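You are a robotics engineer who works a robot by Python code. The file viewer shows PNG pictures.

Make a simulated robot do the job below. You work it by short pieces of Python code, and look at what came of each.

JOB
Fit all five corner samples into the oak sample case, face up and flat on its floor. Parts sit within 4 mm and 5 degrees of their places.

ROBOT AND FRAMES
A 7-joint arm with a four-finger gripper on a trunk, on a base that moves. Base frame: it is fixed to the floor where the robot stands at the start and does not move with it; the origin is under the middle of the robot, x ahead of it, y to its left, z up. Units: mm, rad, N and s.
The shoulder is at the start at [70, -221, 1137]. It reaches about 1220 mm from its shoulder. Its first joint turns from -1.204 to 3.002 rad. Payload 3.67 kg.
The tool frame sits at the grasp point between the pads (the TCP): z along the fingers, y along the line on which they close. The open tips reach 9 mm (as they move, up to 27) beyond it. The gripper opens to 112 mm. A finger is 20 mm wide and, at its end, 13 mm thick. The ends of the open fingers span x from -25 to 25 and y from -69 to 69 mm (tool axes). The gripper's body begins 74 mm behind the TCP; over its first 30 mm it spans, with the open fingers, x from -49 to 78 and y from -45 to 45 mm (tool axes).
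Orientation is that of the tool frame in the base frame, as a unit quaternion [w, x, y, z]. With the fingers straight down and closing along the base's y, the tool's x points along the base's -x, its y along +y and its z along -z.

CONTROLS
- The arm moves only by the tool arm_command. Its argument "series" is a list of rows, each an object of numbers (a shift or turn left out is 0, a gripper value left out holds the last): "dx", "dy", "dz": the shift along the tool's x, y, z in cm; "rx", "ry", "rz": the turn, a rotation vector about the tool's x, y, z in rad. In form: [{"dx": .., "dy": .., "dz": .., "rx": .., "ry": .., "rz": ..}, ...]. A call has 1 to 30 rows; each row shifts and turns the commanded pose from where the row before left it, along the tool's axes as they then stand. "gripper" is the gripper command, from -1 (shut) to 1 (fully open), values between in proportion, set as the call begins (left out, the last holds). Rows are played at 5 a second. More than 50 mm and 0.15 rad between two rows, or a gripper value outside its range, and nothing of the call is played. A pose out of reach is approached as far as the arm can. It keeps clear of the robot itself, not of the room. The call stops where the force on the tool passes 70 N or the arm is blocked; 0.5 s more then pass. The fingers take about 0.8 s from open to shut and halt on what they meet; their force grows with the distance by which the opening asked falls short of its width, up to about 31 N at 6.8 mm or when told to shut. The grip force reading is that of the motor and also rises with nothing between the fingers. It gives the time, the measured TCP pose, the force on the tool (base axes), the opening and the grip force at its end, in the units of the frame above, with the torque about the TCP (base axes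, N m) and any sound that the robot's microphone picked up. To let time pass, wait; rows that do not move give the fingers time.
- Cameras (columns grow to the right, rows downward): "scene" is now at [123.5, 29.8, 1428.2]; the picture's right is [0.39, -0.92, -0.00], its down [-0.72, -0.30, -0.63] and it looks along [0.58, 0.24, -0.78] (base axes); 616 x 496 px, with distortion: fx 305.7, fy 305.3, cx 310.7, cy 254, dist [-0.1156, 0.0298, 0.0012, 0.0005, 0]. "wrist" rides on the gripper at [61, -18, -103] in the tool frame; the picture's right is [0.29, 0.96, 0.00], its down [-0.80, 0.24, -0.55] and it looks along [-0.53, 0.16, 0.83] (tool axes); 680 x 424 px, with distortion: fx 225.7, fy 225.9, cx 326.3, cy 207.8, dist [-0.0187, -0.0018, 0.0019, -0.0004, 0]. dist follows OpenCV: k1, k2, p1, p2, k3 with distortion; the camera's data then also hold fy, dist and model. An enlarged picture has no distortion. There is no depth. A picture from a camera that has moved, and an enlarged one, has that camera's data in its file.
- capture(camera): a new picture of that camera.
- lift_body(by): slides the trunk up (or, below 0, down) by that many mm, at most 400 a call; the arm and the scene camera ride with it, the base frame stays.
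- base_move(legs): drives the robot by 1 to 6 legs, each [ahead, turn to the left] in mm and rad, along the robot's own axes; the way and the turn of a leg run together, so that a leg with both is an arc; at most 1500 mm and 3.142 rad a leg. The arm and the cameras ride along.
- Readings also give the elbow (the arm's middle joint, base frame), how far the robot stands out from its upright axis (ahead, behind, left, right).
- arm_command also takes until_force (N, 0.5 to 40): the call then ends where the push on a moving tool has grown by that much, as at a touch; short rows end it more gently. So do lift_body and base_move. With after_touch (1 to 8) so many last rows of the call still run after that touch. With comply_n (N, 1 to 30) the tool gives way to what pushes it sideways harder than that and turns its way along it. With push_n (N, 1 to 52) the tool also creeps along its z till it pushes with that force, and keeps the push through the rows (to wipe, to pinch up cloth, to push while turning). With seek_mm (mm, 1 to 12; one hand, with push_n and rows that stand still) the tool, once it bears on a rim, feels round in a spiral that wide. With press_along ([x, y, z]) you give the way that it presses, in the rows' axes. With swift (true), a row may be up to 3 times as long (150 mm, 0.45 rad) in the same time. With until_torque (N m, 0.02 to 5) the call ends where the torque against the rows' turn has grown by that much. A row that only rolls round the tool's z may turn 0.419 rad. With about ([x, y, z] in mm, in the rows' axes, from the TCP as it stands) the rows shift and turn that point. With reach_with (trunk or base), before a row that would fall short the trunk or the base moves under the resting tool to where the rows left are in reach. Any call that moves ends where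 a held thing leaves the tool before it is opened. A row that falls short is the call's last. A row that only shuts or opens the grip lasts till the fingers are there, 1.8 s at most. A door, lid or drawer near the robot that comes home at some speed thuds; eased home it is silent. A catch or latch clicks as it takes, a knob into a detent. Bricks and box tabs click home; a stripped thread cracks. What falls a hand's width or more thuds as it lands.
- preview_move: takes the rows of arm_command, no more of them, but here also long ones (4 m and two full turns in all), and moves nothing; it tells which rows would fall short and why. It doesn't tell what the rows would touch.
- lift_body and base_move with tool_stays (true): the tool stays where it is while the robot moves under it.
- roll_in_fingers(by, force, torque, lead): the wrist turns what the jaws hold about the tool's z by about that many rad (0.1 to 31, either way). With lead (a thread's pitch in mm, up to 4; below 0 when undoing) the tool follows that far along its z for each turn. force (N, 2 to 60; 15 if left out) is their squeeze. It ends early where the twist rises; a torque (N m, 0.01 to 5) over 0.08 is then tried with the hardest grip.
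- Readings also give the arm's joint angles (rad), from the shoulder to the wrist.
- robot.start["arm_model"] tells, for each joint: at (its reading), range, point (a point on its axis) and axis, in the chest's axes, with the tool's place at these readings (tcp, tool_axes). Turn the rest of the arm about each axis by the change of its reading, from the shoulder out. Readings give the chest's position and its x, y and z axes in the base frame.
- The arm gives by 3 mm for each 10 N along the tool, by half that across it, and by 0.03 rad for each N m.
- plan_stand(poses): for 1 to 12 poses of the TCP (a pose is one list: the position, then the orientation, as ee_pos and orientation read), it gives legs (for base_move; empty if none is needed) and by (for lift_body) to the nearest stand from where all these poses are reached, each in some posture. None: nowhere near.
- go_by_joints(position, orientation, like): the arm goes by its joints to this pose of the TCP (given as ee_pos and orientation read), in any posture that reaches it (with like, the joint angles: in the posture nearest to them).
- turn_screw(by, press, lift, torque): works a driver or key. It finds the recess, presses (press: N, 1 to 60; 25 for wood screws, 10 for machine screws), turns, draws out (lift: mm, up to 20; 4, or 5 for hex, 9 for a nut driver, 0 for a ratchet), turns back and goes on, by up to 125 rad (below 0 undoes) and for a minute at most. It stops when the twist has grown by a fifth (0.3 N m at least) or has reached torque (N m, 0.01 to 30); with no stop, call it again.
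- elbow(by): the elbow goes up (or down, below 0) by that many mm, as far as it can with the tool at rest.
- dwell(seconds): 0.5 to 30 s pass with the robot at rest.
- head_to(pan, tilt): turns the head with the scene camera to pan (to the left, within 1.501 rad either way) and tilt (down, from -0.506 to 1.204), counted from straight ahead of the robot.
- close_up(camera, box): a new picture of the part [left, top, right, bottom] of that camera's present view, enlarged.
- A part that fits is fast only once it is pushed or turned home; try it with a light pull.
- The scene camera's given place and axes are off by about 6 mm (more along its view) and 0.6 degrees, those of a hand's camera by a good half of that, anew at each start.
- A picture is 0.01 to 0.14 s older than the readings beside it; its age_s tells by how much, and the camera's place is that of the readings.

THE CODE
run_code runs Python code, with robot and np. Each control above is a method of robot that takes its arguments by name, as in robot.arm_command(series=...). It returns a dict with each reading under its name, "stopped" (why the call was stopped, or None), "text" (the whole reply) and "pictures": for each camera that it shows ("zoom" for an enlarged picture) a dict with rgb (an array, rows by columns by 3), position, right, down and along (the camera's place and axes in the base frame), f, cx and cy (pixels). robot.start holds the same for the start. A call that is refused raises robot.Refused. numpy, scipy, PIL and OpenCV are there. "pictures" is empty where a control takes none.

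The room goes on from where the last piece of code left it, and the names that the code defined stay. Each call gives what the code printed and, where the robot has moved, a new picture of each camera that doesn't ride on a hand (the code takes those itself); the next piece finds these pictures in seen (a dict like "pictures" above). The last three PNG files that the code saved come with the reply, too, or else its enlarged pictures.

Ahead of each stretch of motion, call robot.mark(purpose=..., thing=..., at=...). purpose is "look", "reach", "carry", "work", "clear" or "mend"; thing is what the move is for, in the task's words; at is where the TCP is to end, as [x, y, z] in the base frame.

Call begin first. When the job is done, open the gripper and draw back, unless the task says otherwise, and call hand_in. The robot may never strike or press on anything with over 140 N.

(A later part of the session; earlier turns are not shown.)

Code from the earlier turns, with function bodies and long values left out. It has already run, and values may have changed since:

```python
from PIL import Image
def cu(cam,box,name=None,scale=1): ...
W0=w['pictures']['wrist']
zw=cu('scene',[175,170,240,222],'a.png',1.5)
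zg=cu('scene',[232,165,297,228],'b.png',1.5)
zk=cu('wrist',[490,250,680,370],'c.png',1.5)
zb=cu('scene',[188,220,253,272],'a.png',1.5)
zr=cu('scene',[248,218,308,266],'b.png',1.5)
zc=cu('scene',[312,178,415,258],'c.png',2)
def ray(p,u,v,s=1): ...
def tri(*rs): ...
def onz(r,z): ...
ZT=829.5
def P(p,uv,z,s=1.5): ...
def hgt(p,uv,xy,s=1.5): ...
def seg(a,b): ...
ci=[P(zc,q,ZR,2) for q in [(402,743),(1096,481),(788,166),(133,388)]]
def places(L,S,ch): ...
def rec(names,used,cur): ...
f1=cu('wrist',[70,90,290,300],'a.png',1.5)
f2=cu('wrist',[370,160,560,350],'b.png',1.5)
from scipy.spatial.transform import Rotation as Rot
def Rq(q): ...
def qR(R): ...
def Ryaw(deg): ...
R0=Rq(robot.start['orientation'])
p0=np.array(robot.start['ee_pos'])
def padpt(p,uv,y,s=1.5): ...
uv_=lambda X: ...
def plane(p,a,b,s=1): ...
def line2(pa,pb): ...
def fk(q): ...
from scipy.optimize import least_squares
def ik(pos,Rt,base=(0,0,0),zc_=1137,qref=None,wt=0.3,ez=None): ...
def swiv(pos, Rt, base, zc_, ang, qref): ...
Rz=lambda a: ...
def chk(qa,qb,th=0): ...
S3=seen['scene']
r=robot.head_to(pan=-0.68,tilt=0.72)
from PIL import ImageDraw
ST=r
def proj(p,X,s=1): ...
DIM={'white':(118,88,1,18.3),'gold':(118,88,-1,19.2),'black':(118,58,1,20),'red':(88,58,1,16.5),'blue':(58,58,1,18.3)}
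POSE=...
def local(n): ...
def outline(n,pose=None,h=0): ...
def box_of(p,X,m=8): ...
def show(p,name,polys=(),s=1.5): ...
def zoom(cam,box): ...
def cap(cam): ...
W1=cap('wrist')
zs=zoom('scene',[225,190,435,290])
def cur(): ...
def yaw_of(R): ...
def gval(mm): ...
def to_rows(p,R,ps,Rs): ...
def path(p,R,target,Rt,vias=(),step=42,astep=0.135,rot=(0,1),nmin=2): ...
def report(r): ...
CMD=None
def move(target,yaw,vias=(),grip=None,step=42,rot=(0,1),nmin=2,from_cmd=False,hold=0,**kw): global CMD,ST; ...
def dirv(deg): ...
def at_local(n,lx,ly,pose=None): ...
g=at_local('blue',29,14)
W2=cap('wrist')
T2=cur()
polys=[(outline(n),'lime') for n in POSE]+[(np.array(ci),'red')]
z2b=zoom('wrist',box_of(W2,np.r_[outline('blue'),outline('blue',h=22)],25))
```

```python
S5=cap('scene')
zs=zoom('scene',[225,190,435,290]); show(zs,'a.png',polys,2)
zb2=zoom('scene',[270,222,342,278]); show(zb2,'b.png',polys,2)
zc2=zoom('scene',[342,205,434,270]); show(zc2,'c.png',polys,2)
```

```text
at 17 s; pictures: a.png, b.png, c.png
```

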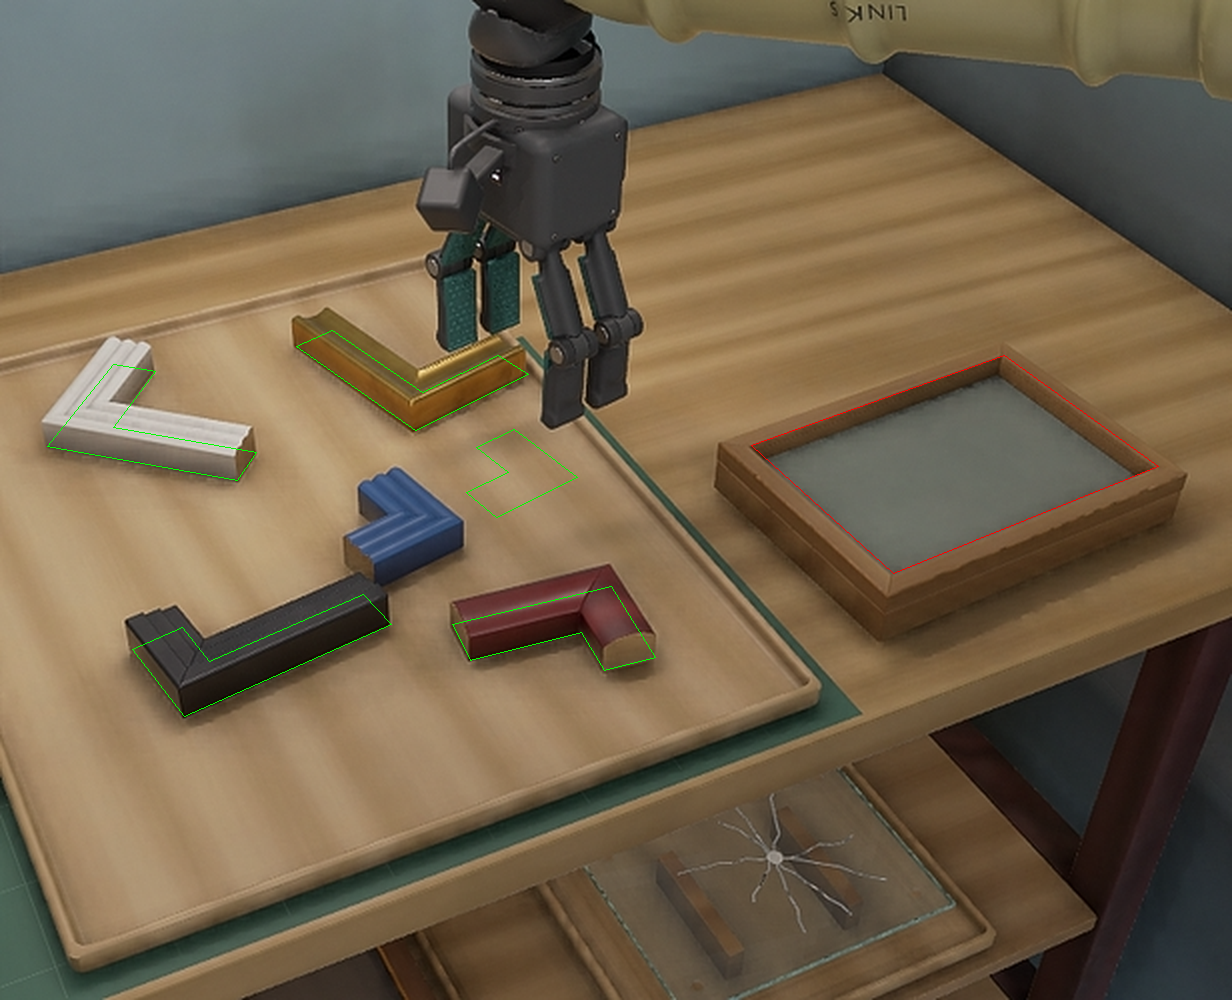

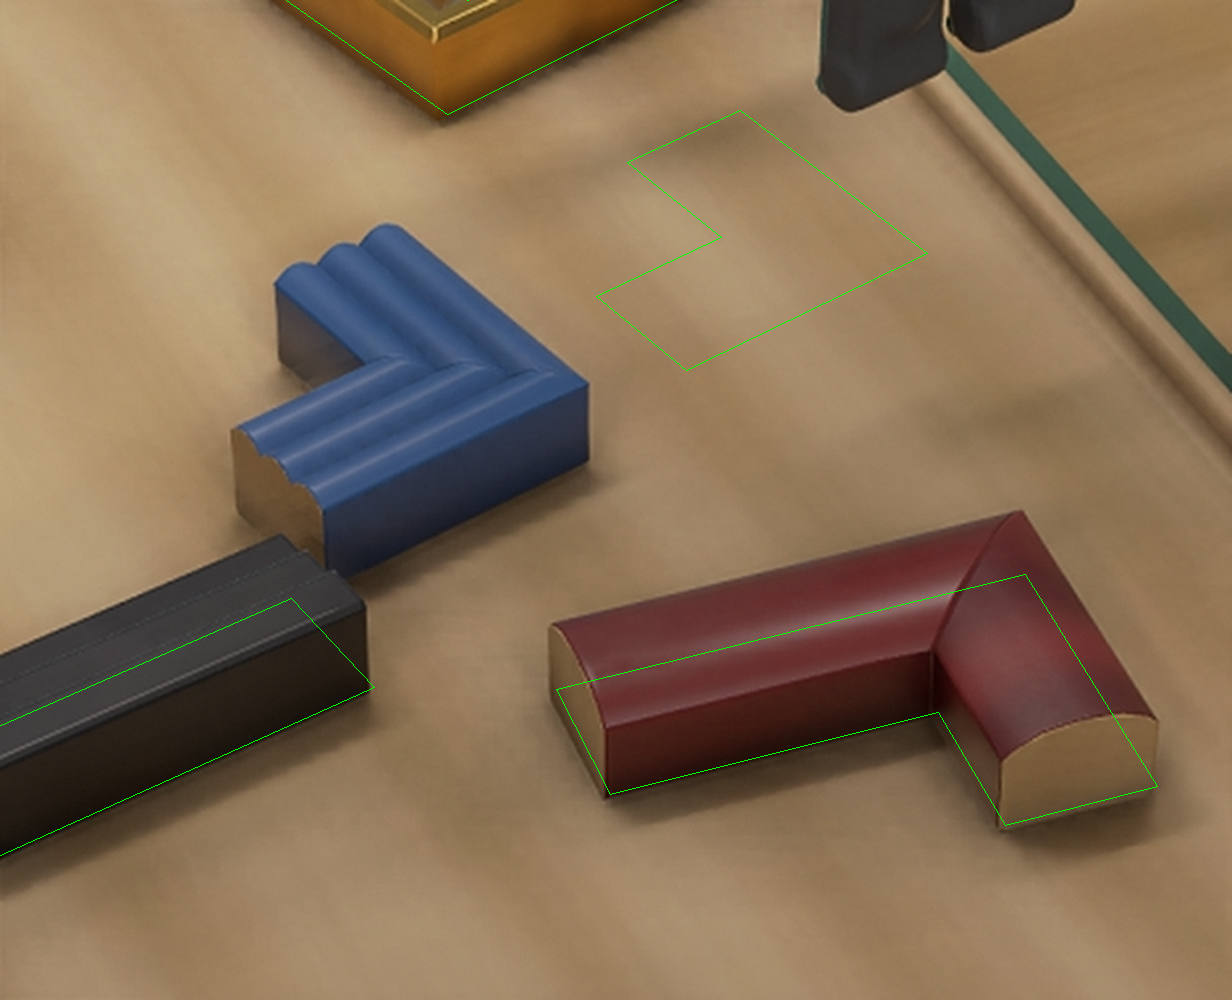

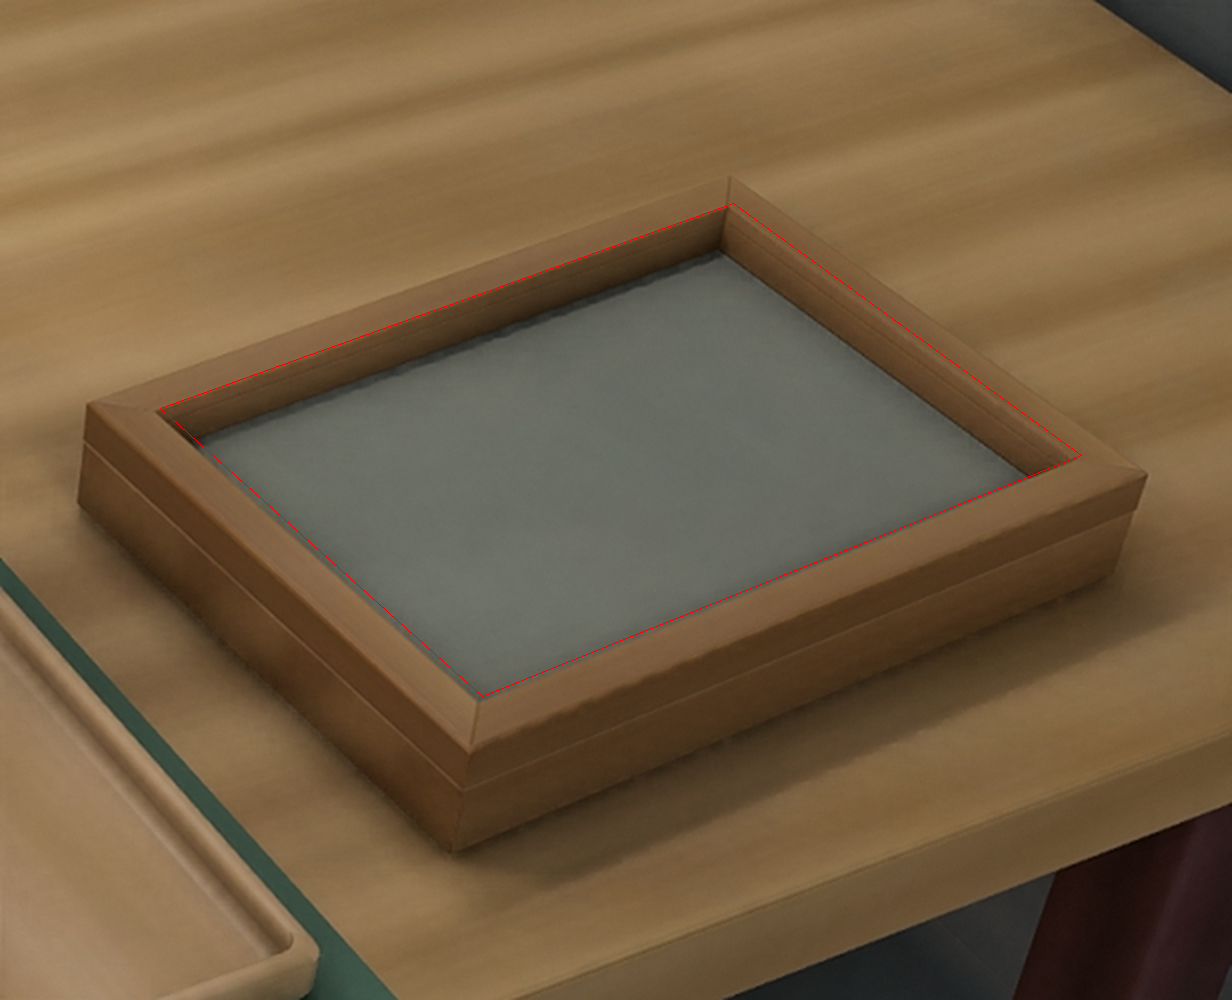

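```python
a=P(zb2,(589,459),ZT,2);b=P(zb2,(323,510),ZT+18.3,2);c=P(zb2,(237,508),ZT,2);d=P(zb2,(281,359),ZT,2);a2=P(zb2,(588,384),ZT+18.3,2)
print(a,a2,b,c,d,seg(a2,b),seg(b,c))
w2a=zoom('wrist',[270,0,440,100]); show(w2a,'a.png')
w2b=zoom('wrist',[20,115,190,335]); show(w2b,'b.png',s=2)
w2c=zoom('wrist',[380,0,680,210]); show(w2c,'c.png',s=2)
w2d=zoom('wrist',[70,0,250,100])
```

```text
[605.67 369.83 829.5 ] [604.93 369.47 847.8 ] [556.81 400.96 847.8 ] [571.58 424.87 829.5 ] [613.63 434.12 829.5 ] (np.float64(57.5), np.float64(146.8)) (np.float64(28.1), np.float64(58.3))
at 17 s; pictures: a.png, b.png, c.png
```

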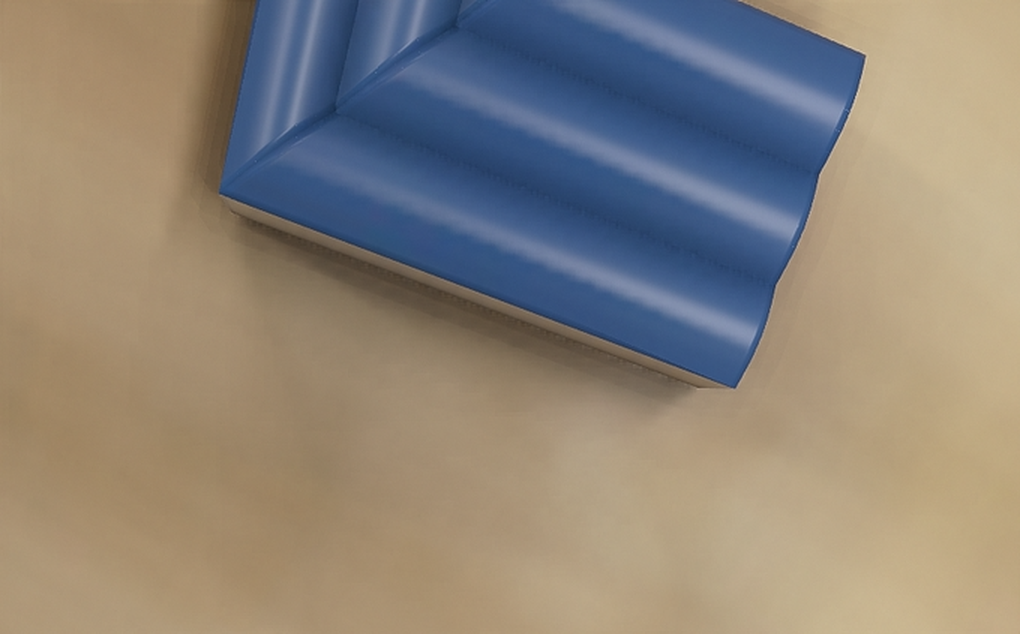

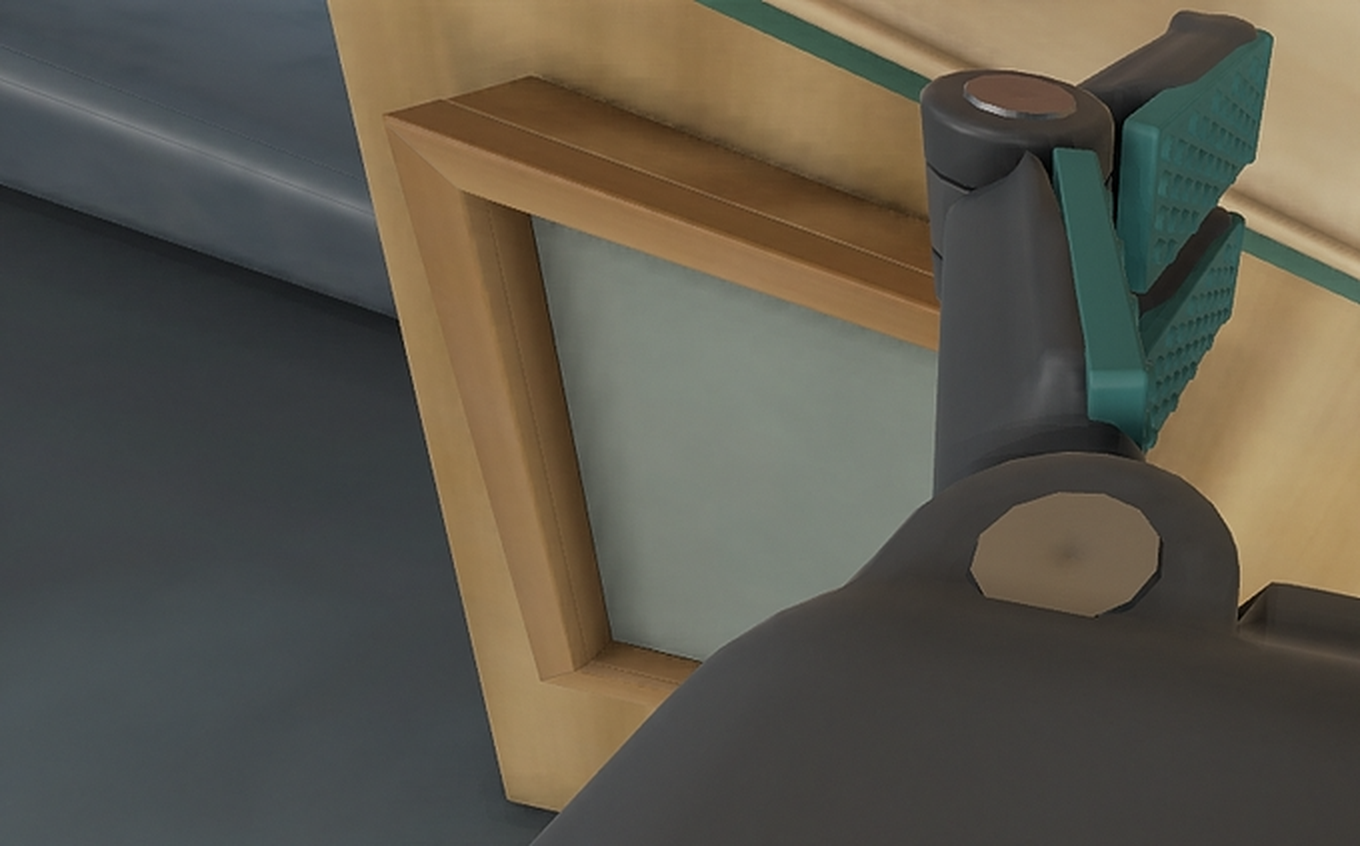

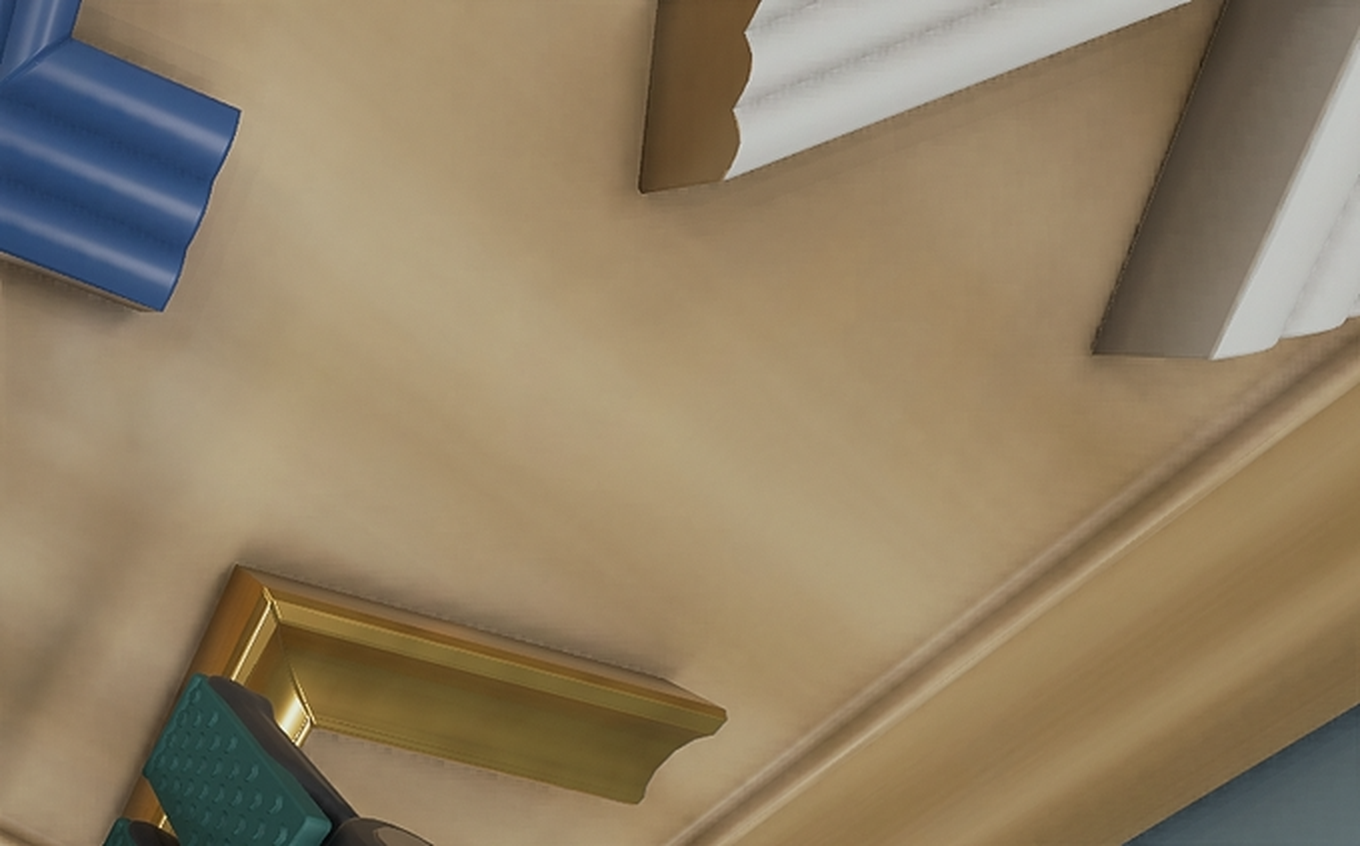

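```python
def Rcam(p):
    M=np.c_[p['right'],p['down'],p['along']]; U,_,V=np.linalg.svd(M); return U@V
RM=Rot.from_matrix([R0.T@Rcam(W0),T2[1].T@Rcam(W2)]).mean().as_matrix()
PM=(R0.T@(W0['position']-p0)+T2[1].T@(W2['position']-T2[0]))/2
print(RM,PM,R0.T@(W0['position']-p0))
def tool_of(p):
    R=Rcam(p)@RM.T; return p['position']-R@PM,R
PAR={};PRI={}
def addp(n,v,sd): PAR[n]=np.atleast_1d(np.array(v,float)); PRI[n]=(PAR[n].copy(),np.broadcast_to(np.array(sd,float),PAR[n].shape).copy())
addp('wrist',np.zeros(6),[2.5]*3+[.3]*3); addp('scene',np.zeros(6),[4,4,6]+[.5]*3)
addp('tray',[829.5],10); addp('wc',[28,30],2)
addp('case',[740.5,131.9,841.5,-41.3],20); addp('cdim',[183,124,12,13.5,18],3)
for n in DIM: addp('h_'+n,[DIM[n][3]]*2,4)
for n in POSE: addp(n+'0',[POSE[n][0],POSE[n][1],POSE[n][3]],20)
addp('blue1',[605.3,369.6,57],20)
VIEWS={};OBS=[]
def view(p,cam):
    key=cam+str(tuple(np.round(p['position'],1)))
    if key not in VIEWS:
        VIEWS[key]=cam; addp(key,np.zeros(6),[.25]*3+[.03]*3 if cam=='wrist' else [.5]*3+[.04]*3)
    return key
def fixcam(p,cam,par=None):
    par=PAR if par is None else par
    d=par[cam]+par.get(cam+str(tuple(np.round(p['position'],1))),0); R=Rcam(p)
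    q=dict(p); q['position']=p['position']+R@d[:3]; R=R@Rot.from_rotvec(np.radians(d[3:])).as_matrix()
    q['right'],q['down'],q['along']=R.T; return q
CELL={'white':(4,3),'gold':(4,3),'black':(4,2),'red':(3,2),'blue':(2,2)}
def lpts(n,par):
    w_,c=par['wc']; L=w_+c*(CELL[n][0]-1); S=w_+c*(CELL[n][1]-1); ch=DIM[n][2]
    return np.array([(0,0),(L,0),(L,w_*ch),(w_,w_*ch),(w_,S*ch),(0,S*ch)])
SG=np.array([(-1,-1),(1,-1),(1,1),(-1,1)])
HELD={}
def point(obj,f,par,p=None):
    i=int(f[0]);k=f[1:]
    if obj=='case':
        x,y,z,a=par['case']; A,B,t,dp,hb=par['cdim']
        m=t if k in('o','b') else 0
        l=np.r_[SG[i]*[A/2+m,B/2+m],{'o':dp,'i':dp,'f':0,'b':-hb}[k]]
        return Rz(np.radians(a))@l+[x,y,z]
    n=obj[:-1]; v=par[obj]
    l=np.r_[lpts(n,par)[i],0 if k=='b' else par['h_'+n][int(i in(2,3,4))]]
    if obj[-1]=='H':   # held: pose in the tool frame (turned z-up), x y z yaw roll pitch
        tp,tR=tool_of(p)
        X=Rot.from_euler('ZXY',v[3:],degrees=True).apply(l)+v[:3]
        return tp+tR@(X*[1,-1,-1])
    z=par['case'][2] if obj[-1] in 'CDE' else par['tray'][0]
    return Rz(np.radians(v[2]))@l+[v[0],v[1],z]
def obs(p,cam,s,obj,sd=1.0,**kw):
    view(p,cam)
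    for f,uv in kw.items(): OBS.append((p,cam,s,obj,f[1:],np.array(uv,float),sd))
def solve(free=None,thr=2.0):
    names=[n for n in PAR if free is None or n in free]; idx=np.cumsum([0]+[len(PAR[n]) for n in names])
    def un(x):
        par=dict(PAR); par.update({n:x[idx[i]:idx[i+1]] for i,n in enumerate(names)}); return par
    def res(x):
        par=un(x); out=[]; cc={}
        for p,cam,s,obj,f,uv,sd in OBS:
            if id(p) not in cc: cc[id(p)]=fixcam(p,cam,par)
            out.append((proj(cc[id(p)],point(obj,f,par,p),s)[0]-uv)/(1.5*sd))
        return np.concatenate(out+[(par[n]-PRI[n][0])/PRI[n][1] for n in names])
    s=least_squares(res,np.concatenate([PAR[n] for n in names]),loss='soft_l1',f_scale=2,max_nfev=15)
    PAR.update(un(s.x)); cov=np.linalg.inv(s.jac.T@s.jac); sd=np.sqrt(np.diag(cov))
    r=s.fun[:2*len(OBS)].reshape(-1,2); print('rms',np.sqrt((r**2).mean()).round(2))
    for o,e in zip(OBS,r):
        if np.linalg.norm(e)>thr: print('  off',o[1],o[3],o[4],o[5],e*1.5*o[6])
    for i,n in enumerate(names):
        if n not in VIEWS: print(n,PAR[n],'+-',sd[idx[i]:idx[i+1]])
obs(zw,'scene',1.5,'white0',_0b=(207,467),_1b=(693,589),_2b=(757,503),_4b=(532,249),_0t=(182,402),_1t=(672,523),_4t=(513,187))
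obs(zg,'scene',1.5,'gold0',_0b=(408,430),_5b=(692,294),_1b=(173,197),_0t=(396,371),_5t=(688,235),_1t=(160,138))
obs(zg,'scene',1.5,'blue0',_0b=(759,566),_5b=(555,661),_4b=(493,597),_2b=(537,481),_0t=(756,511),_5t=(548,605))
obs(zb,'scene',1.5,'black0',_0b=(226,602),_1b=(835,344),_0t=(200,531),_1t=(818,274),_5t=(89,321))
obs(zr,'scene',1.5,'red0',_2b=(195,529),_3b=(543,450),_4b=(594,584),_5b=(758,546),_5t=(756,482),_0t=(664,231),_1t=(151,344),_2t=(186,466),_3t=(538,390),_4t=(586,522))
obs(zc,'scene',2,'case',1.3,_0i=(402,743),_1i=(1096,481),_2i=(788,166),_3i=(133,388),_0o=(385,800),_1o=(1171,500),_2o=(799,127),_3o=(63,374),_2f=(780,209),_0b=(372,893),_1b=(1136,596),_3b=(62,472))
obs(zk,'wrist',1.5,'red0',_2b=(720,73),_4b=(573,66),_5b=(499,81))
obs(zk,'wrist',1.5,'blue0',_5b=(524,229),_0b=(391,271))
obs(zk,'wrist',1.5,'gold0',_0b=(524,316),_5b=(342,374))
obs(zk,'wrist',1.5,'white0',_1b=(778,258),_2b=(721,289),_4b=(742,369),_0t=(1000,324))
obs(zk,'wrist',1.5,'case',_0o=(258,165),_0b=(201,110),_0i=(230,190),_3o=(276,323),_3i=(250,321))
obs(w2a,'wrist',1.5,'blue1',_0t=(220,194),_1t=(736,388),_2t=(866,55),_1b=(698,387),_0b=(232,210))
obs(w2b,'wrist',2,'case',1.3,_0o=(385,114),_0b=(532,75),_0i=(464,191),_1o=(541,680),_1i=(575,671),_1f=(612,640))
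obs(w2c,'wrist',2,'white0',_2b=(641,191),_2t=(724,180),_4b=(1093,353),_4t=(1211,358))
obs(w2c,'wrist',2,'gold0',_0b=(237,565),_1b=(668,679),_1t=(725,709))
obs(w2c,'wrist',2,'blue1',_1t=(164,311),_2t=(241,111),_3t=(72,39))
obs(zb2,'scene',2,'blue1',1.3,_0b=(589,459),_0t=(588,384),_5t=(323,510),_4b=(237,508),_2b=(281,359),_4t=(231,433),_2t=(275,285))
obs(zb2,'scene',2,'red0',1.3,_2b=(606,797),_4b=(1001,829),_5b=(1156,789),_5t=(1157,720),_0t=(1021,511),_1t=(551,625),_2t=(605,727))
obs(zc2,'scene',2,'case',1.3,_0o=(470,752),_1o=(1147,475),_2o=(729,175),_3o=(87,403),_0i=(479,701),_1i=(1079,457),_2i=(729,207),_3i=(155,410),_2f=(721,250),_0b=(454,852),_1b=(1116,572),_3b=(78,502))
import time; t0=time.time(); solve(); print(time.time()-t0)
for k in VIEWS: print(k,PAR[k])
def padpt2(p,uv,y,s):
    tp,tR=tool_of(p); o,d=ray(fixcam(p,'wrist'),*uv,s); o=tR.T@(o-tp); d=tR.T@d; return o+d*(y-o[1])/d[1]
for uv in [(658,83),(657,199),(650,246),(650,335)]: print('L',padpt2(f1,uv,-56,1.5))
for uv in [(402,63),(345,153),(318,197),(271,270)]: print('R',padpt2(f2,uv,56,1.5))
for uv in [(265,254),(247,402),(234,466),(219,579)]: print('L80',padpt2(z2b,uv,-40,1.5))
for uv in [(840,435),(779,549)]: print('R80',padpt2(z2b,uv,40,1.5))
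```

```text
[[ 0.29 -0.8  -0.53]
 [ 0.96  0.24  0.16]
 [-0.   -0.55  0.83]] [  61.76  -18.62 -104.4 ] [  61.3   -17.29 -104.53]
rms 0.84
  off scene blue0 5t [548. 605.] [-0.77  2.93]
  off scene black0 0t [200. 531.] [-3.49  3.09]
  off scene red0 3b [543. 450.] [3.88 0.11]
  off scene red0 4b [594. 584.] [-3.11 -0.98]
  off scene red0 3t [538. 390.] [ 2.77 -2.51]
wrist [-1.72  2.1  -0.85 -0.08 -0.05 -0.63] +- [2.02 1.97 2.11 0.07 0.06 0.08]
scene [-2.54  1.57  0.89  0.08  0.1  -0.51] +- [2.56 2.21 2.83 0.08 0.09 0.09]
tray [827.04] +- [2.17]
wc [28.55 29.85] +- [0.1  0.08]
case [743.05 134.48 840.22 -40.62] +- [1.67 1.82 2.22 0.11]
cdim [184.57 124.6   11.84  12.94  18.41] +- [0.55 0.4  0.15 0.4  0.45]
h_white [18.42 18.07] +- [0.29 0.23]
h_gold [18.9 19.2] +- [0.33 4.  ]
h_black [19.72 20.  ] +- [0.39 4.  ]
h_red [15.71 16.02] +- [0.24 0.3 ]
h_blue [18.29 17.82] +- [0.3  0.36]
white0 [606.62 628.92 -85.6 ] +- [2.2  2.31 0.12]
gold0 [694.32 436.36  60.96] +- [1.96 2.03 0.16]
black0 [438.53 452.88 -35.35] +- [2.22 2.31 0.19]
red0 [602.78 287.99 130.22] +- [1.92 1.98 0.16]
blue0 [685.22 332.64  58.6 ] +- [1.89 1.95 0.33]
blue1 [606.83 371.15  57.84] +- [1.96 2.05 0.14]
16.334312677383423
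scene(np.float64(123.5), np.float64(29.8), np.float64(1428.2)) [-0.1  -0.2  -0.02  0.01  0.   -0.02]
wrist(np.float64(381.0), np.float64(-394.8), np.float64(1149.0)) [ 0.01 -0.05  0.03  0.01 -0.01 -0.  ]
wrist(np.float64(625.5), np.float64(381.2), np.float64(1018.0)) [ 0.41 -0.04 -0.03 -0.01  0.01 -0.  ]
scene(np.float64(-73.1), np.float64(107.2), np.float64(1440.7)) [ 0.05  0.23  0.02 -0.01 -0.    0.02]
L [ 27.92 -56.    -3.11]
L [  8.42 -56.    -0.52]
L [  0.49 -56.    -2.46]
L [-19.92 -56.     0.29]
R [23.62 56.   11.08]
R [ 3.91 56.   10.9 ]
R [-6.72 56.   10.56]
R [-26.95  56.    10.6 ]
L80 [ 29.11 -40.     4.87]
L80 [  9.92 -40.     8.  ]
L80 [  1.78 -40.     5.97]
L80 [-17.03 -40.     7.82]
R80 [23.95 40.   23.09]
R80 [ 4.21 40.   23.26]
at 17 s; pictures: none, as the robot has not moved
```

```python
c_=robot.capture(camera='wrist'); print({k:v for k,v in c_.items() if k!='pictures'})
print(c_['pictures']['wrist']['position'],W2['position'],T2[0])
for p in (W0,W1,W2): print(p['position'],np.round(Rcam(p)@RM.T,4).tolist())
print(tool_of(W1),[367.5,217.8,1045.0])
pl=zoom('wrist',[200,105,290,215]); show(pl,'a.png',s=2)
pr=zoom('wrist',[360,150,460,285]); show(pr,'b.png',s=2)
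```

```text
{'stopped': None, 'text': 'taken', 'taken': ''}
[ 625.5  381.2 1018. ] [ 625.5  381.2 1018. ] [688.4 364.3 913.6]
[ 381.  -394.8 1149. ] [[-1.0, 0.0, 0.0004], [0.0, 1.0, 0.0019], [-0.0004, 0.0019, -1.0]]
[ 351.3  156.6 1148. ] [[-0.5224, -0.8527, -0.0018], [-0.8527, 0.5224, 0.0018], [-0.0006, 0.0025, -1.0]]
[ 625.5  381.2 1018. ] [[-0.8422, 0.5392, -0.0028], [0.5392, 0.8422, -0.001], [0.0018, -0.0023, -1.0]]
(array([ 367.51,  219.18, 1043.68]), array([[-0.52, -0.85, -0.  ],
       [-0.85,  0.52,  0.  ],
       [-0.  ,  0.  , -1.  ]])) [367.5, 217.8, 1045.0]
at 17 s; pictures: a.png, b.png
```

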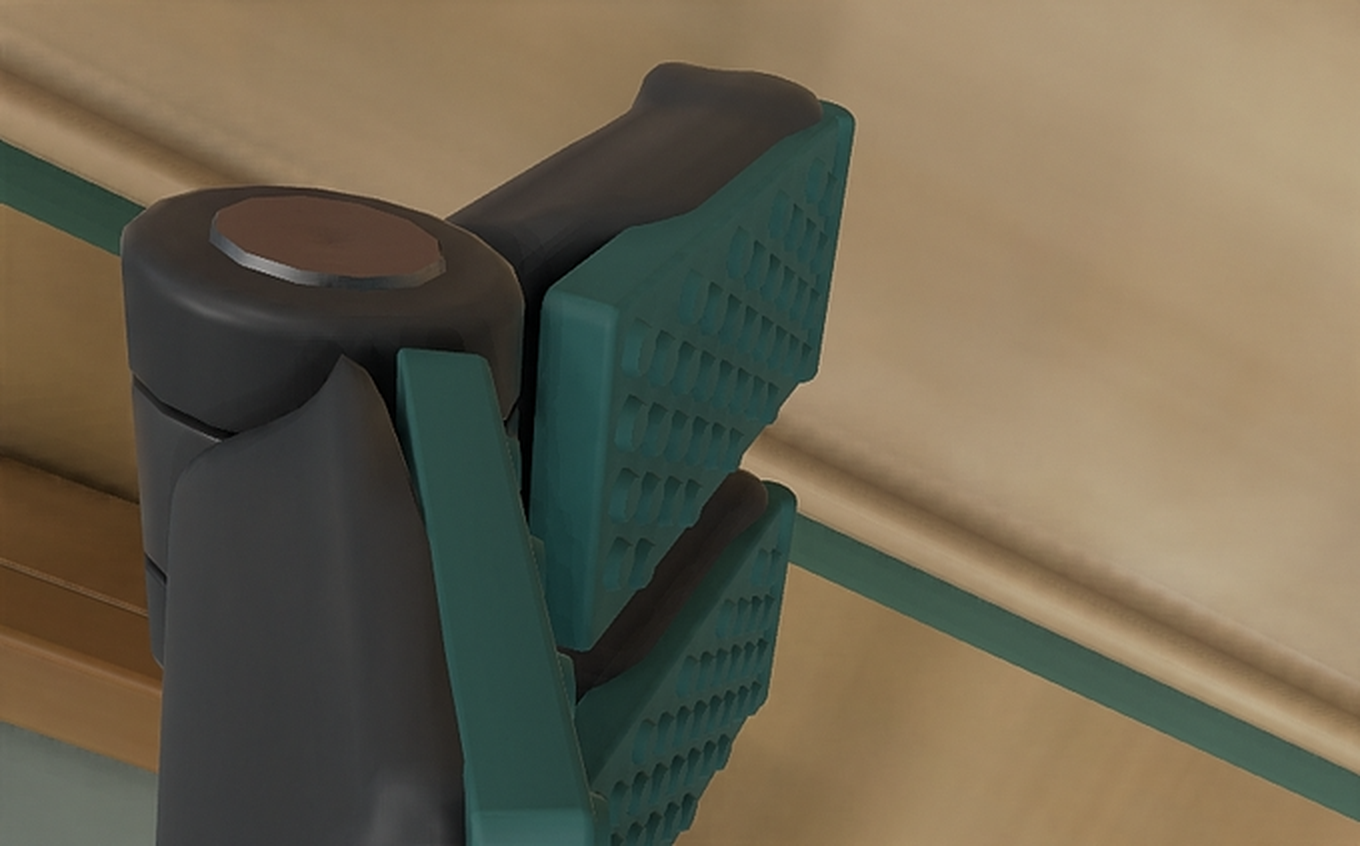

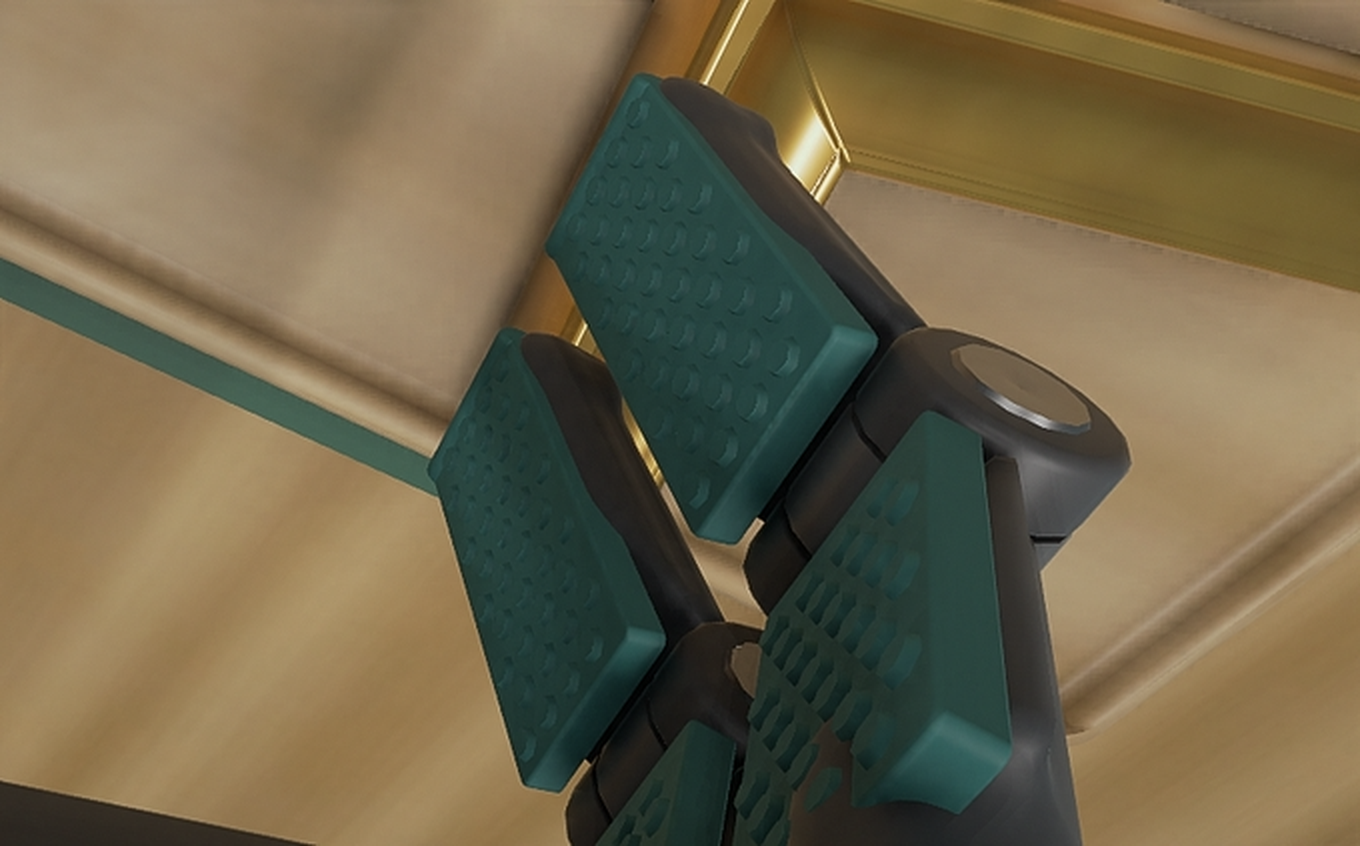

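```python
PM=np.array([61,-18,-103.])
for k,c in VIEWS.items():
    if c=='wrist': addp(k,np.zeros(6),[.6]*3+[.08]*3)
_view=view
def view(p,cam):
    key=cam+str(tuple(np.round(p['position'],1)))
    if key not in VIEWS:
        VIEWS[key]=cam; addp(key,np.zeros(6),[.6]*3+[.08]*3 if cam=='wrist' else [.5]*3+[.05]*3)
    return key
addp('pad',[24.7,5.3,0.5,44],[.3,.5,1,5]); addp('tip111.7',[8.7],.4); addp('tip79.8',[20],5)
addp('wc',[28.6,30],[1,.03])
def fixcam(p,cam,par=None,rigid=False):
    par=PAR if par is None else par
    q=dict(p); R=Rcam(p); pos=p['position']
    d=par[cam]; pos=pos+R@d[:3]; R=R@Rot.from_rotvec(np.radians(d[3:])).as_matrix()
    if not rigid:
        d=par.get(cam+str(tuple(np.round(p['position'],1))))
        if d is not None:
            pos=pos+R@d[:3]; R=R@Rot.from_rotvec(np.radians(d[3:])).as_matrix()
    q['position']=pos; q['right'],q['down'],q['along']=R.T; return q
_point=point
def point(obj,f,par,p=None):
    if obj.startswith('tip'):
        xo,xi,dl,ln=par['pad']; tp,tR=tool_of(p)
        return tp+tR@np.array([[xo,xi,-xi,-xo][int(f[0])],(float(obj[3:])/2+dl)*(1 if f[1]=='R' else -1),par[obj][0]-(ln if f[2]=='b' else 0)])
    return _point(obj,f,par,p)
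def is_rigid(obj): return obj.startswith('tip') or obj[-1]=='H'
def solve(free=None,thr=2.0,only=None):
    names=[n for n in PAR if free is None or n in free]; idx=np.cumsum([0]+[len(PAR[n]) for n in names])
    O=[o for o in OBS if free is None or o[3] in free or view(o[0],o[1]) in free]
    def un(x):
        par=dict(PAR); par.update({n:x[idx[i]:idx[i+1]] for i,n in enumerate(names)}); return par
    keys=[(o[1],view(o[0],o[1]),o[3]) for o in O]
    def dep(n,k):
        if n in('wrist','scene') or n in VIEWS: return n in k[:2]
        if n=='pad': return k[2].startswith('tip')
        if n=='cdim': return k[2]=='case'
        if n=='case': return k[2]=='case' or k[2][-1] in 'CDE'
        if n in('wc','tray'): return k[2]!='case' and not k[2].startswith('tip')
        if n.startswith('h_'): return k[2][:-1]==n[2:]
        return n==k[2]
    DEP={n:[j for j,k in enumerate(keys) if dep(n,k)] for n in names}
    def ro(par,js):
        out=np.zeros((len(js),2)); cc={}
        for m,j in enumerate(js):
            p,cam,s,obj,f,uv,sd=O[j]; k=(id(p),is_rigid(obj))
            if k not in cc: cc[k]=fixcam(p,cam,par,k[1])
            out[m]=(proj(cc[k],point(obj,f,par,p),s)[0]-uv)/(1.5*sd)
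        return out
    m0=np.concatenate([PRI[n][0] for n in names]); sp=np.concatenate([PRI[n][1] for n in names])
    x=np.concatenate([PAR[n] for n in names])
    for it in range(5):
        r=ro(un(x),range(len(O))); J=np.zeros((len(O),2,len(x)))
        for i,n in enumerate(names):
            js=DEP[n]
            for c in range(idx[i],idx[i+1]):
                x2=x.copy(); x2[c]+=1e-3
                if js: J[js,:,c]=(ro(un(x2),js)-r[js])/1e-3
        w_=1/np.sqrt(1+(r**2).sum(1)/6); A=(J*w_[:,None,None]).reshape(-1,len(x)); b=(r*w_[:,None]).ravel()
        H=A.T@A+np.diag(1/sp**2); dx=-np.linalg.solve(H,A.T@b+(x-m0)/sp**2); x=x+dx
        if np.abs(dx).max()<0.02: break
    PAR.update(un(x)); sd=np.sqrt(np.diag(np.linalg.inv(H))); r=ro(PAR,range(len(O))); print('rms',np.sqrt((r**2).mean()).round(2))
    for o,e in zip(O,r):
        if np.linalg.norm(e)>thr: print('  off',o[1],o[3],o[4],o[5],e*1.5*o[6])
    for i,n in enumerate(names):
        if n not in VIEWS and (only is None or n in only): print(n,PAR[n],'+-',sd[idx[i]:idx[i+1]])
obs(pl,'wrist',2,'tip79.8',3,_0Lt=(853,117),_1Lt=(817,380),_2Lt=(796,500),_3Lt=(767,704),_0Lb=(615,311),_1Lb=(590,645))
obs(pr,'wrist',2,'tip79.8',3,_0Rt=(637,76),_1Rt=(547,249),_2Rt=(501,331),_3Rt=(429,467),_0Rb=(836,326),_1Rb=(700,533),_2Rb=(629,627),_3Rb=(524,785))
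obs(f1,'wrist',1.5,'tip111.7',1.5,_0Lt=(662,87),_1Lt=(657,199),_2Lt=(653,249),_3Lt=(650,335),_0Lb=(500,168))
obs(f2,'wrist',1.5,'tip111.7',1.5,_0Rt=(402,63),_1Rt=(345,153),_2Rt=(318,197),_3Rt=(271,270),_0Rb=(562,240),_1Rb=(466,335))
t0=time.time(); solve(); print(time.time()-t0)
for k in VIEWS: print(k[:5],PAR[k])
```

```text
rms 1.08
  off scene blue0 5t [548. 605.] [-1.01  3.16]
  off scene black0 0t [200. 531.] [-4.46  3.6 ]
  off scene red0 3b [543. 450.] [ 4.6  -0.28]
  off scene red0 3t [538. 390.] [ 3.35 -2.94]
  off scene case 1o [1147.  475.] [ 1.79 -3.71]
  off wrist tip79.8 1Lt [817. 380.] [-4.93 -9.97]
  off wrist tip79.8 0Lb [615. 311.] [23.82 14.56]
  off wrist tip79.8 1Lb [590. 645.] [17.84 18.44]
  off wrist tip79.8 1Rb [700. 533.] [-10.71   4.22]
  off wrist tip79.8 2Rb [629. 627.] [-6.66  9.27]
  off wrist tip79.8 3Rb [524. 785.] [-6.73  6.73]
  off wrist tip111.7 0Lb [500. 168.] [3.84 7.03]
  off wrist tip111.7 0Rb [562. 240.] [-3.6  -9.45]
  off wrist tip111.7 1Rb [466. 335.] [-3.89  3.95]
wrist [ 0.03  2.09 -0.93  0.03 -0.06 -0.35] +- [0.2  0.33 0.99 0.09 0.07 0.07]
scene [-4.4   1.22 -0.03  0.09  0.14 -0.32] +- [1.43 1.32 1.63 0.08 0.09 0.08]
tray [827.06] +- [1.06]
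wc [28.54 29.99] +- [0.1  0.03]
case [743.15 135.25 839.9  -40.83] +- [0.76 0.71 1.1  0.1 ]
cdim [184.68 124.89  11.89  13.04  18.38] +- [0.48 0.36 0.15 0.41 0.46]
h_white [18.5  18.11] +- [0.29 0.23]
h_gold [19.  19.2] +- [0.32 4.  ]
h_black [19.7 20. ] +- [0.38 4.  ]
h_red [15.74 16.06] +- [0.25 0.3 ]
h_blue [18.3  17.98] +- [0.29 0.33]
white0 [608.33 631.38 -85.8 ] +- [0.95 0.79 0.11]
gold0 [695.39 437.91  60.7 ] +- [0.85 0.7  0.15]
black0 [439.14 455.42 -35.61] +- [0.89 0.76 0.18]
red0 [603.17 289.32 129.99] +- [0.77 0.62 0.15]
blue0 [685.89 333.94  58.42] +- [0.82 0.67 0.35]
blue1 [607.54 372.76  57.65] +- [0.77 0.6  0.13]
pad [24.72  5.36  0.65 45.3 ] +- [0.2  0.15 0.38 0.46]
tip111.7 [8.72] +- [0.39]
tip79.8 [21.05] +- [0.55]
1.6145899295806885
scene [-0.03 -0.14  0.02  0.    0.   -0.02]
wrist [ 0.05 -0.46  0.04  0.04  0.   -0.05]
wrist [ 0.04  0.52 -0.07 -0.1  -0.02 -0.06]
scene [-0.04  0.16 -0.02 -0.   -0.    0.02]
at 17 s; pictures: none, as the robot has not moved
```

```python
addp('pad',[24.7,5.3,0.3,45,1],[.3,.5,1,5,2])
def point(obj,f,par,p=None):
    if obj.startswith('tip'):
        xo,xi,dl,ln,toe=par['pad']; tp,tR=tool_of(p); b=f[2]=='b'
        return tp+tR@np.array([[xo,xi,-xi,-xo][int(f[0])],(float(obj[3:])/2+dl+toe*b)*(1 if f[1]=='R' else -1),par[obj][0]-ln*b])
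    return _point(obj,f,par,p)
solve()
def setpose(n,key):
    v=PAR[key]; POSE[n]=[v[0],v[1],PAR['case'][2] if key[-1] in 'CDE' else PAR['tray'][0],v[2]]
for n in POSE: setpose(n,n+'0')
setpose('blue','blue1')
def local(n): return lpts(n,PAR)
import matplotlib; matplotlib.use('Agg'); import matplotlib.pyplot as plt
def fingers(c,yaw,op):
    R=Ryaw(yaw); out=[]
    for sx in (1,-1):
        for sy in (1,-1):
            out.append(np.array([[5*sx,sy*op/2,0],[25*sx,sy*op/2,0],[25*sx,sy*(op/2+13),0],[5*sx,sy*(op/2+13),0]])@R.T+c)
    return out
plt.figure(figsize=(8,8))
for n in POSE: o=outline(n); plt.fill(o[:,0],o[:,1],color=n,ec='k')
g=at_local('blue',29.27,14.27)
for f in fingers(g,147.65,78): plt.fill(f[:,0],f[:,1],color='g')
plt.axis('equal'); plt.grid(); plt.savefig('a.png'); print(g)
```

```text
rms 0.87
  off scene gold0 0b [408. 430.] [-2.99  0.27]
  off scene blue0 5t [548. 605.] [-1.   3.1]
  off scene black0 0t [200. 531.] [-4.37  3.58]
  off scene red0 3b [543. 450.] [ 4.58 -0.25]
  off scene red0 3t [538. 390.] [ 3.37 -2.95]
  off scene case 1o [1147.  475.] [ 1.76 -3.64]
  off wrist tip111.7 0Rb [562. 240.] [ -2.73 -12.39]
wrist [ 0.17  1.6  -0.61 -0.09 -0.07 -0.43] +- [0.18 0.33 0.93 0.09 0.07 0.06]
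scene [-4.29  1.45  0.32  0.09  0.13 -0.38] +- [1.42 1.32 1.6  0.08 0.09 0.07]
tray [826.59] +- [1.03]
wc [28.54 29.99] +- [0.1  0.03]
case [743.33 135.45 839.66 -40.78] +- [0.75 0.7  1.07 0.1 ]
cdim [184.75 124.87  11.88  12.97  18.49] +- [0.48 0.36 0.15 0.41 0.46]
h_white [18.47 18.1 ] +- [0.3  0.23]
h_gold [19.  19.2] +- [0.32 4.  ]
h_black [19.7 20. ] +- [0.38 4.  ]
h_red [15.75 16.07] +- [0.25 0.3 ]
h_blue [18.31 17.98] +- [0.29 0.33]
white0 [608.05 631.42 -85.74] +- [0.92 0.79 0.11]
gold0 [695.33 438.09  60.76] +- [0.83 0.69 0.15]
black0 [439.02 455.33 -35.54] +- [0.87 0.75 0.18]
red0 [603.24 289.44 130.05] +- [0.75 0.61 0.15]
blue0 [685.92 334.12  58.48] +- [0.8  0.66 0.34]
blue1 [607.51 372.85  57.72] +- [0.75 0.59 0.13]
pad [24.64  5.27  0.19 43.51  1.75] +- [0.19 0.13 0.36 0.46 0.19]
tip111.7 [8.7] +- [0.39]
tip79.8 [20.85] +- [0.51]
Traceback (most recent call last):
  File "code24", line 14, in <module>
    import matplotlib; matplotlib.use('Agg'); import matplotlib.pyplot as plt
    ^^^^^^^^^^^^^^^^^
ModuleNotFoundError: No module named 'matplotlib'
at 17 s; pictures: none, as the robot has not moved
```

```python
def tipz(op): return 27-(57-np.sqrt(57**2-(op/2-14)**2))
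def fingers(c,yaw,op):
    R=Ryaw(yaw); return [np.array([[5*sx,sy*op/2,0],[25*sx,sy*op/2,0],[25*sx,sy*(op/2+13),0],[5*sx,sy*(op/2+13),0]])@R.T+c for sx in (1,-1) for sy in (1,-1)]
def dens(o): return np.concatenate([np.linspace(o[i],o[(i+1)%len(o)],60) for i in range(len(o))])[:,:2]
def gap(a,b): return round(float(np.min(np.linalg.norm(dens(a)[:,None]-dens(b)[None],axis=2))),1)
def clear(c,yaw,op): return {n:min(gap(f,outline(n)) for f in fingers(c,yaw,op)) for n in POSE}
g=at_local('blue',29.27,14.27); print(g,clear(g,147.7,78))
robot.mark(purpose='reach',thing='blue corner sample',at=[g[0],g[1],863.3])
move([g[0],g[1],893],147.7,vias=[[g[0],g[1],915]],step=30)
def look(names,tag,m=14,s=1.5,over=True):
    W=cap('wrist'); X=np.concatenate([np.r_[outline(n),outline(n,h=22)] for n in names])
    z=zoom('wrist',box_of(fixcam(W,'wrist'),X,m))
    show(fixcam(z,'wrist'),tag+'.png',[(outline(n,h=PAR['h_'+n][0]),'lime') for n in names] if over else [],s)
    tp,tR=tool_of(W); print('cam tool',tp,round(yaw_of(tR),2),np.round(tR[:,2]*1000,1))
    return W,z
W3,w3=look(['blue'],'a',25)
show(w3,'b.png')
```

```text
[611.08 405.22 826.59] {'white': 50.7, 'gold': 35.4, 'black': 27.9, 'red': 23.6, 'blue': 9.7}
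6 rows; aim [611.1 405.2 893. ] 147.7
t 19.1 pos [610.2, 406.1, 890.6] yaw 147.84 ztool [    1.4    -2.5 -1000. ] F [0.3, -0.3, 0.6] T [0.01, -0.02, -0.03] open 79.8 0.0 elbow (350, -436) 1199.4 q [1.913, 1.157, 1.079, 1.716, 1.681, 1.379, -1.042] stopped None
cam tool [607.39 405.82 890.86] 147.85 [   -1.3    -2.6 -1000. ]
at 19 s; pictures: scene, a.png, b.png
```

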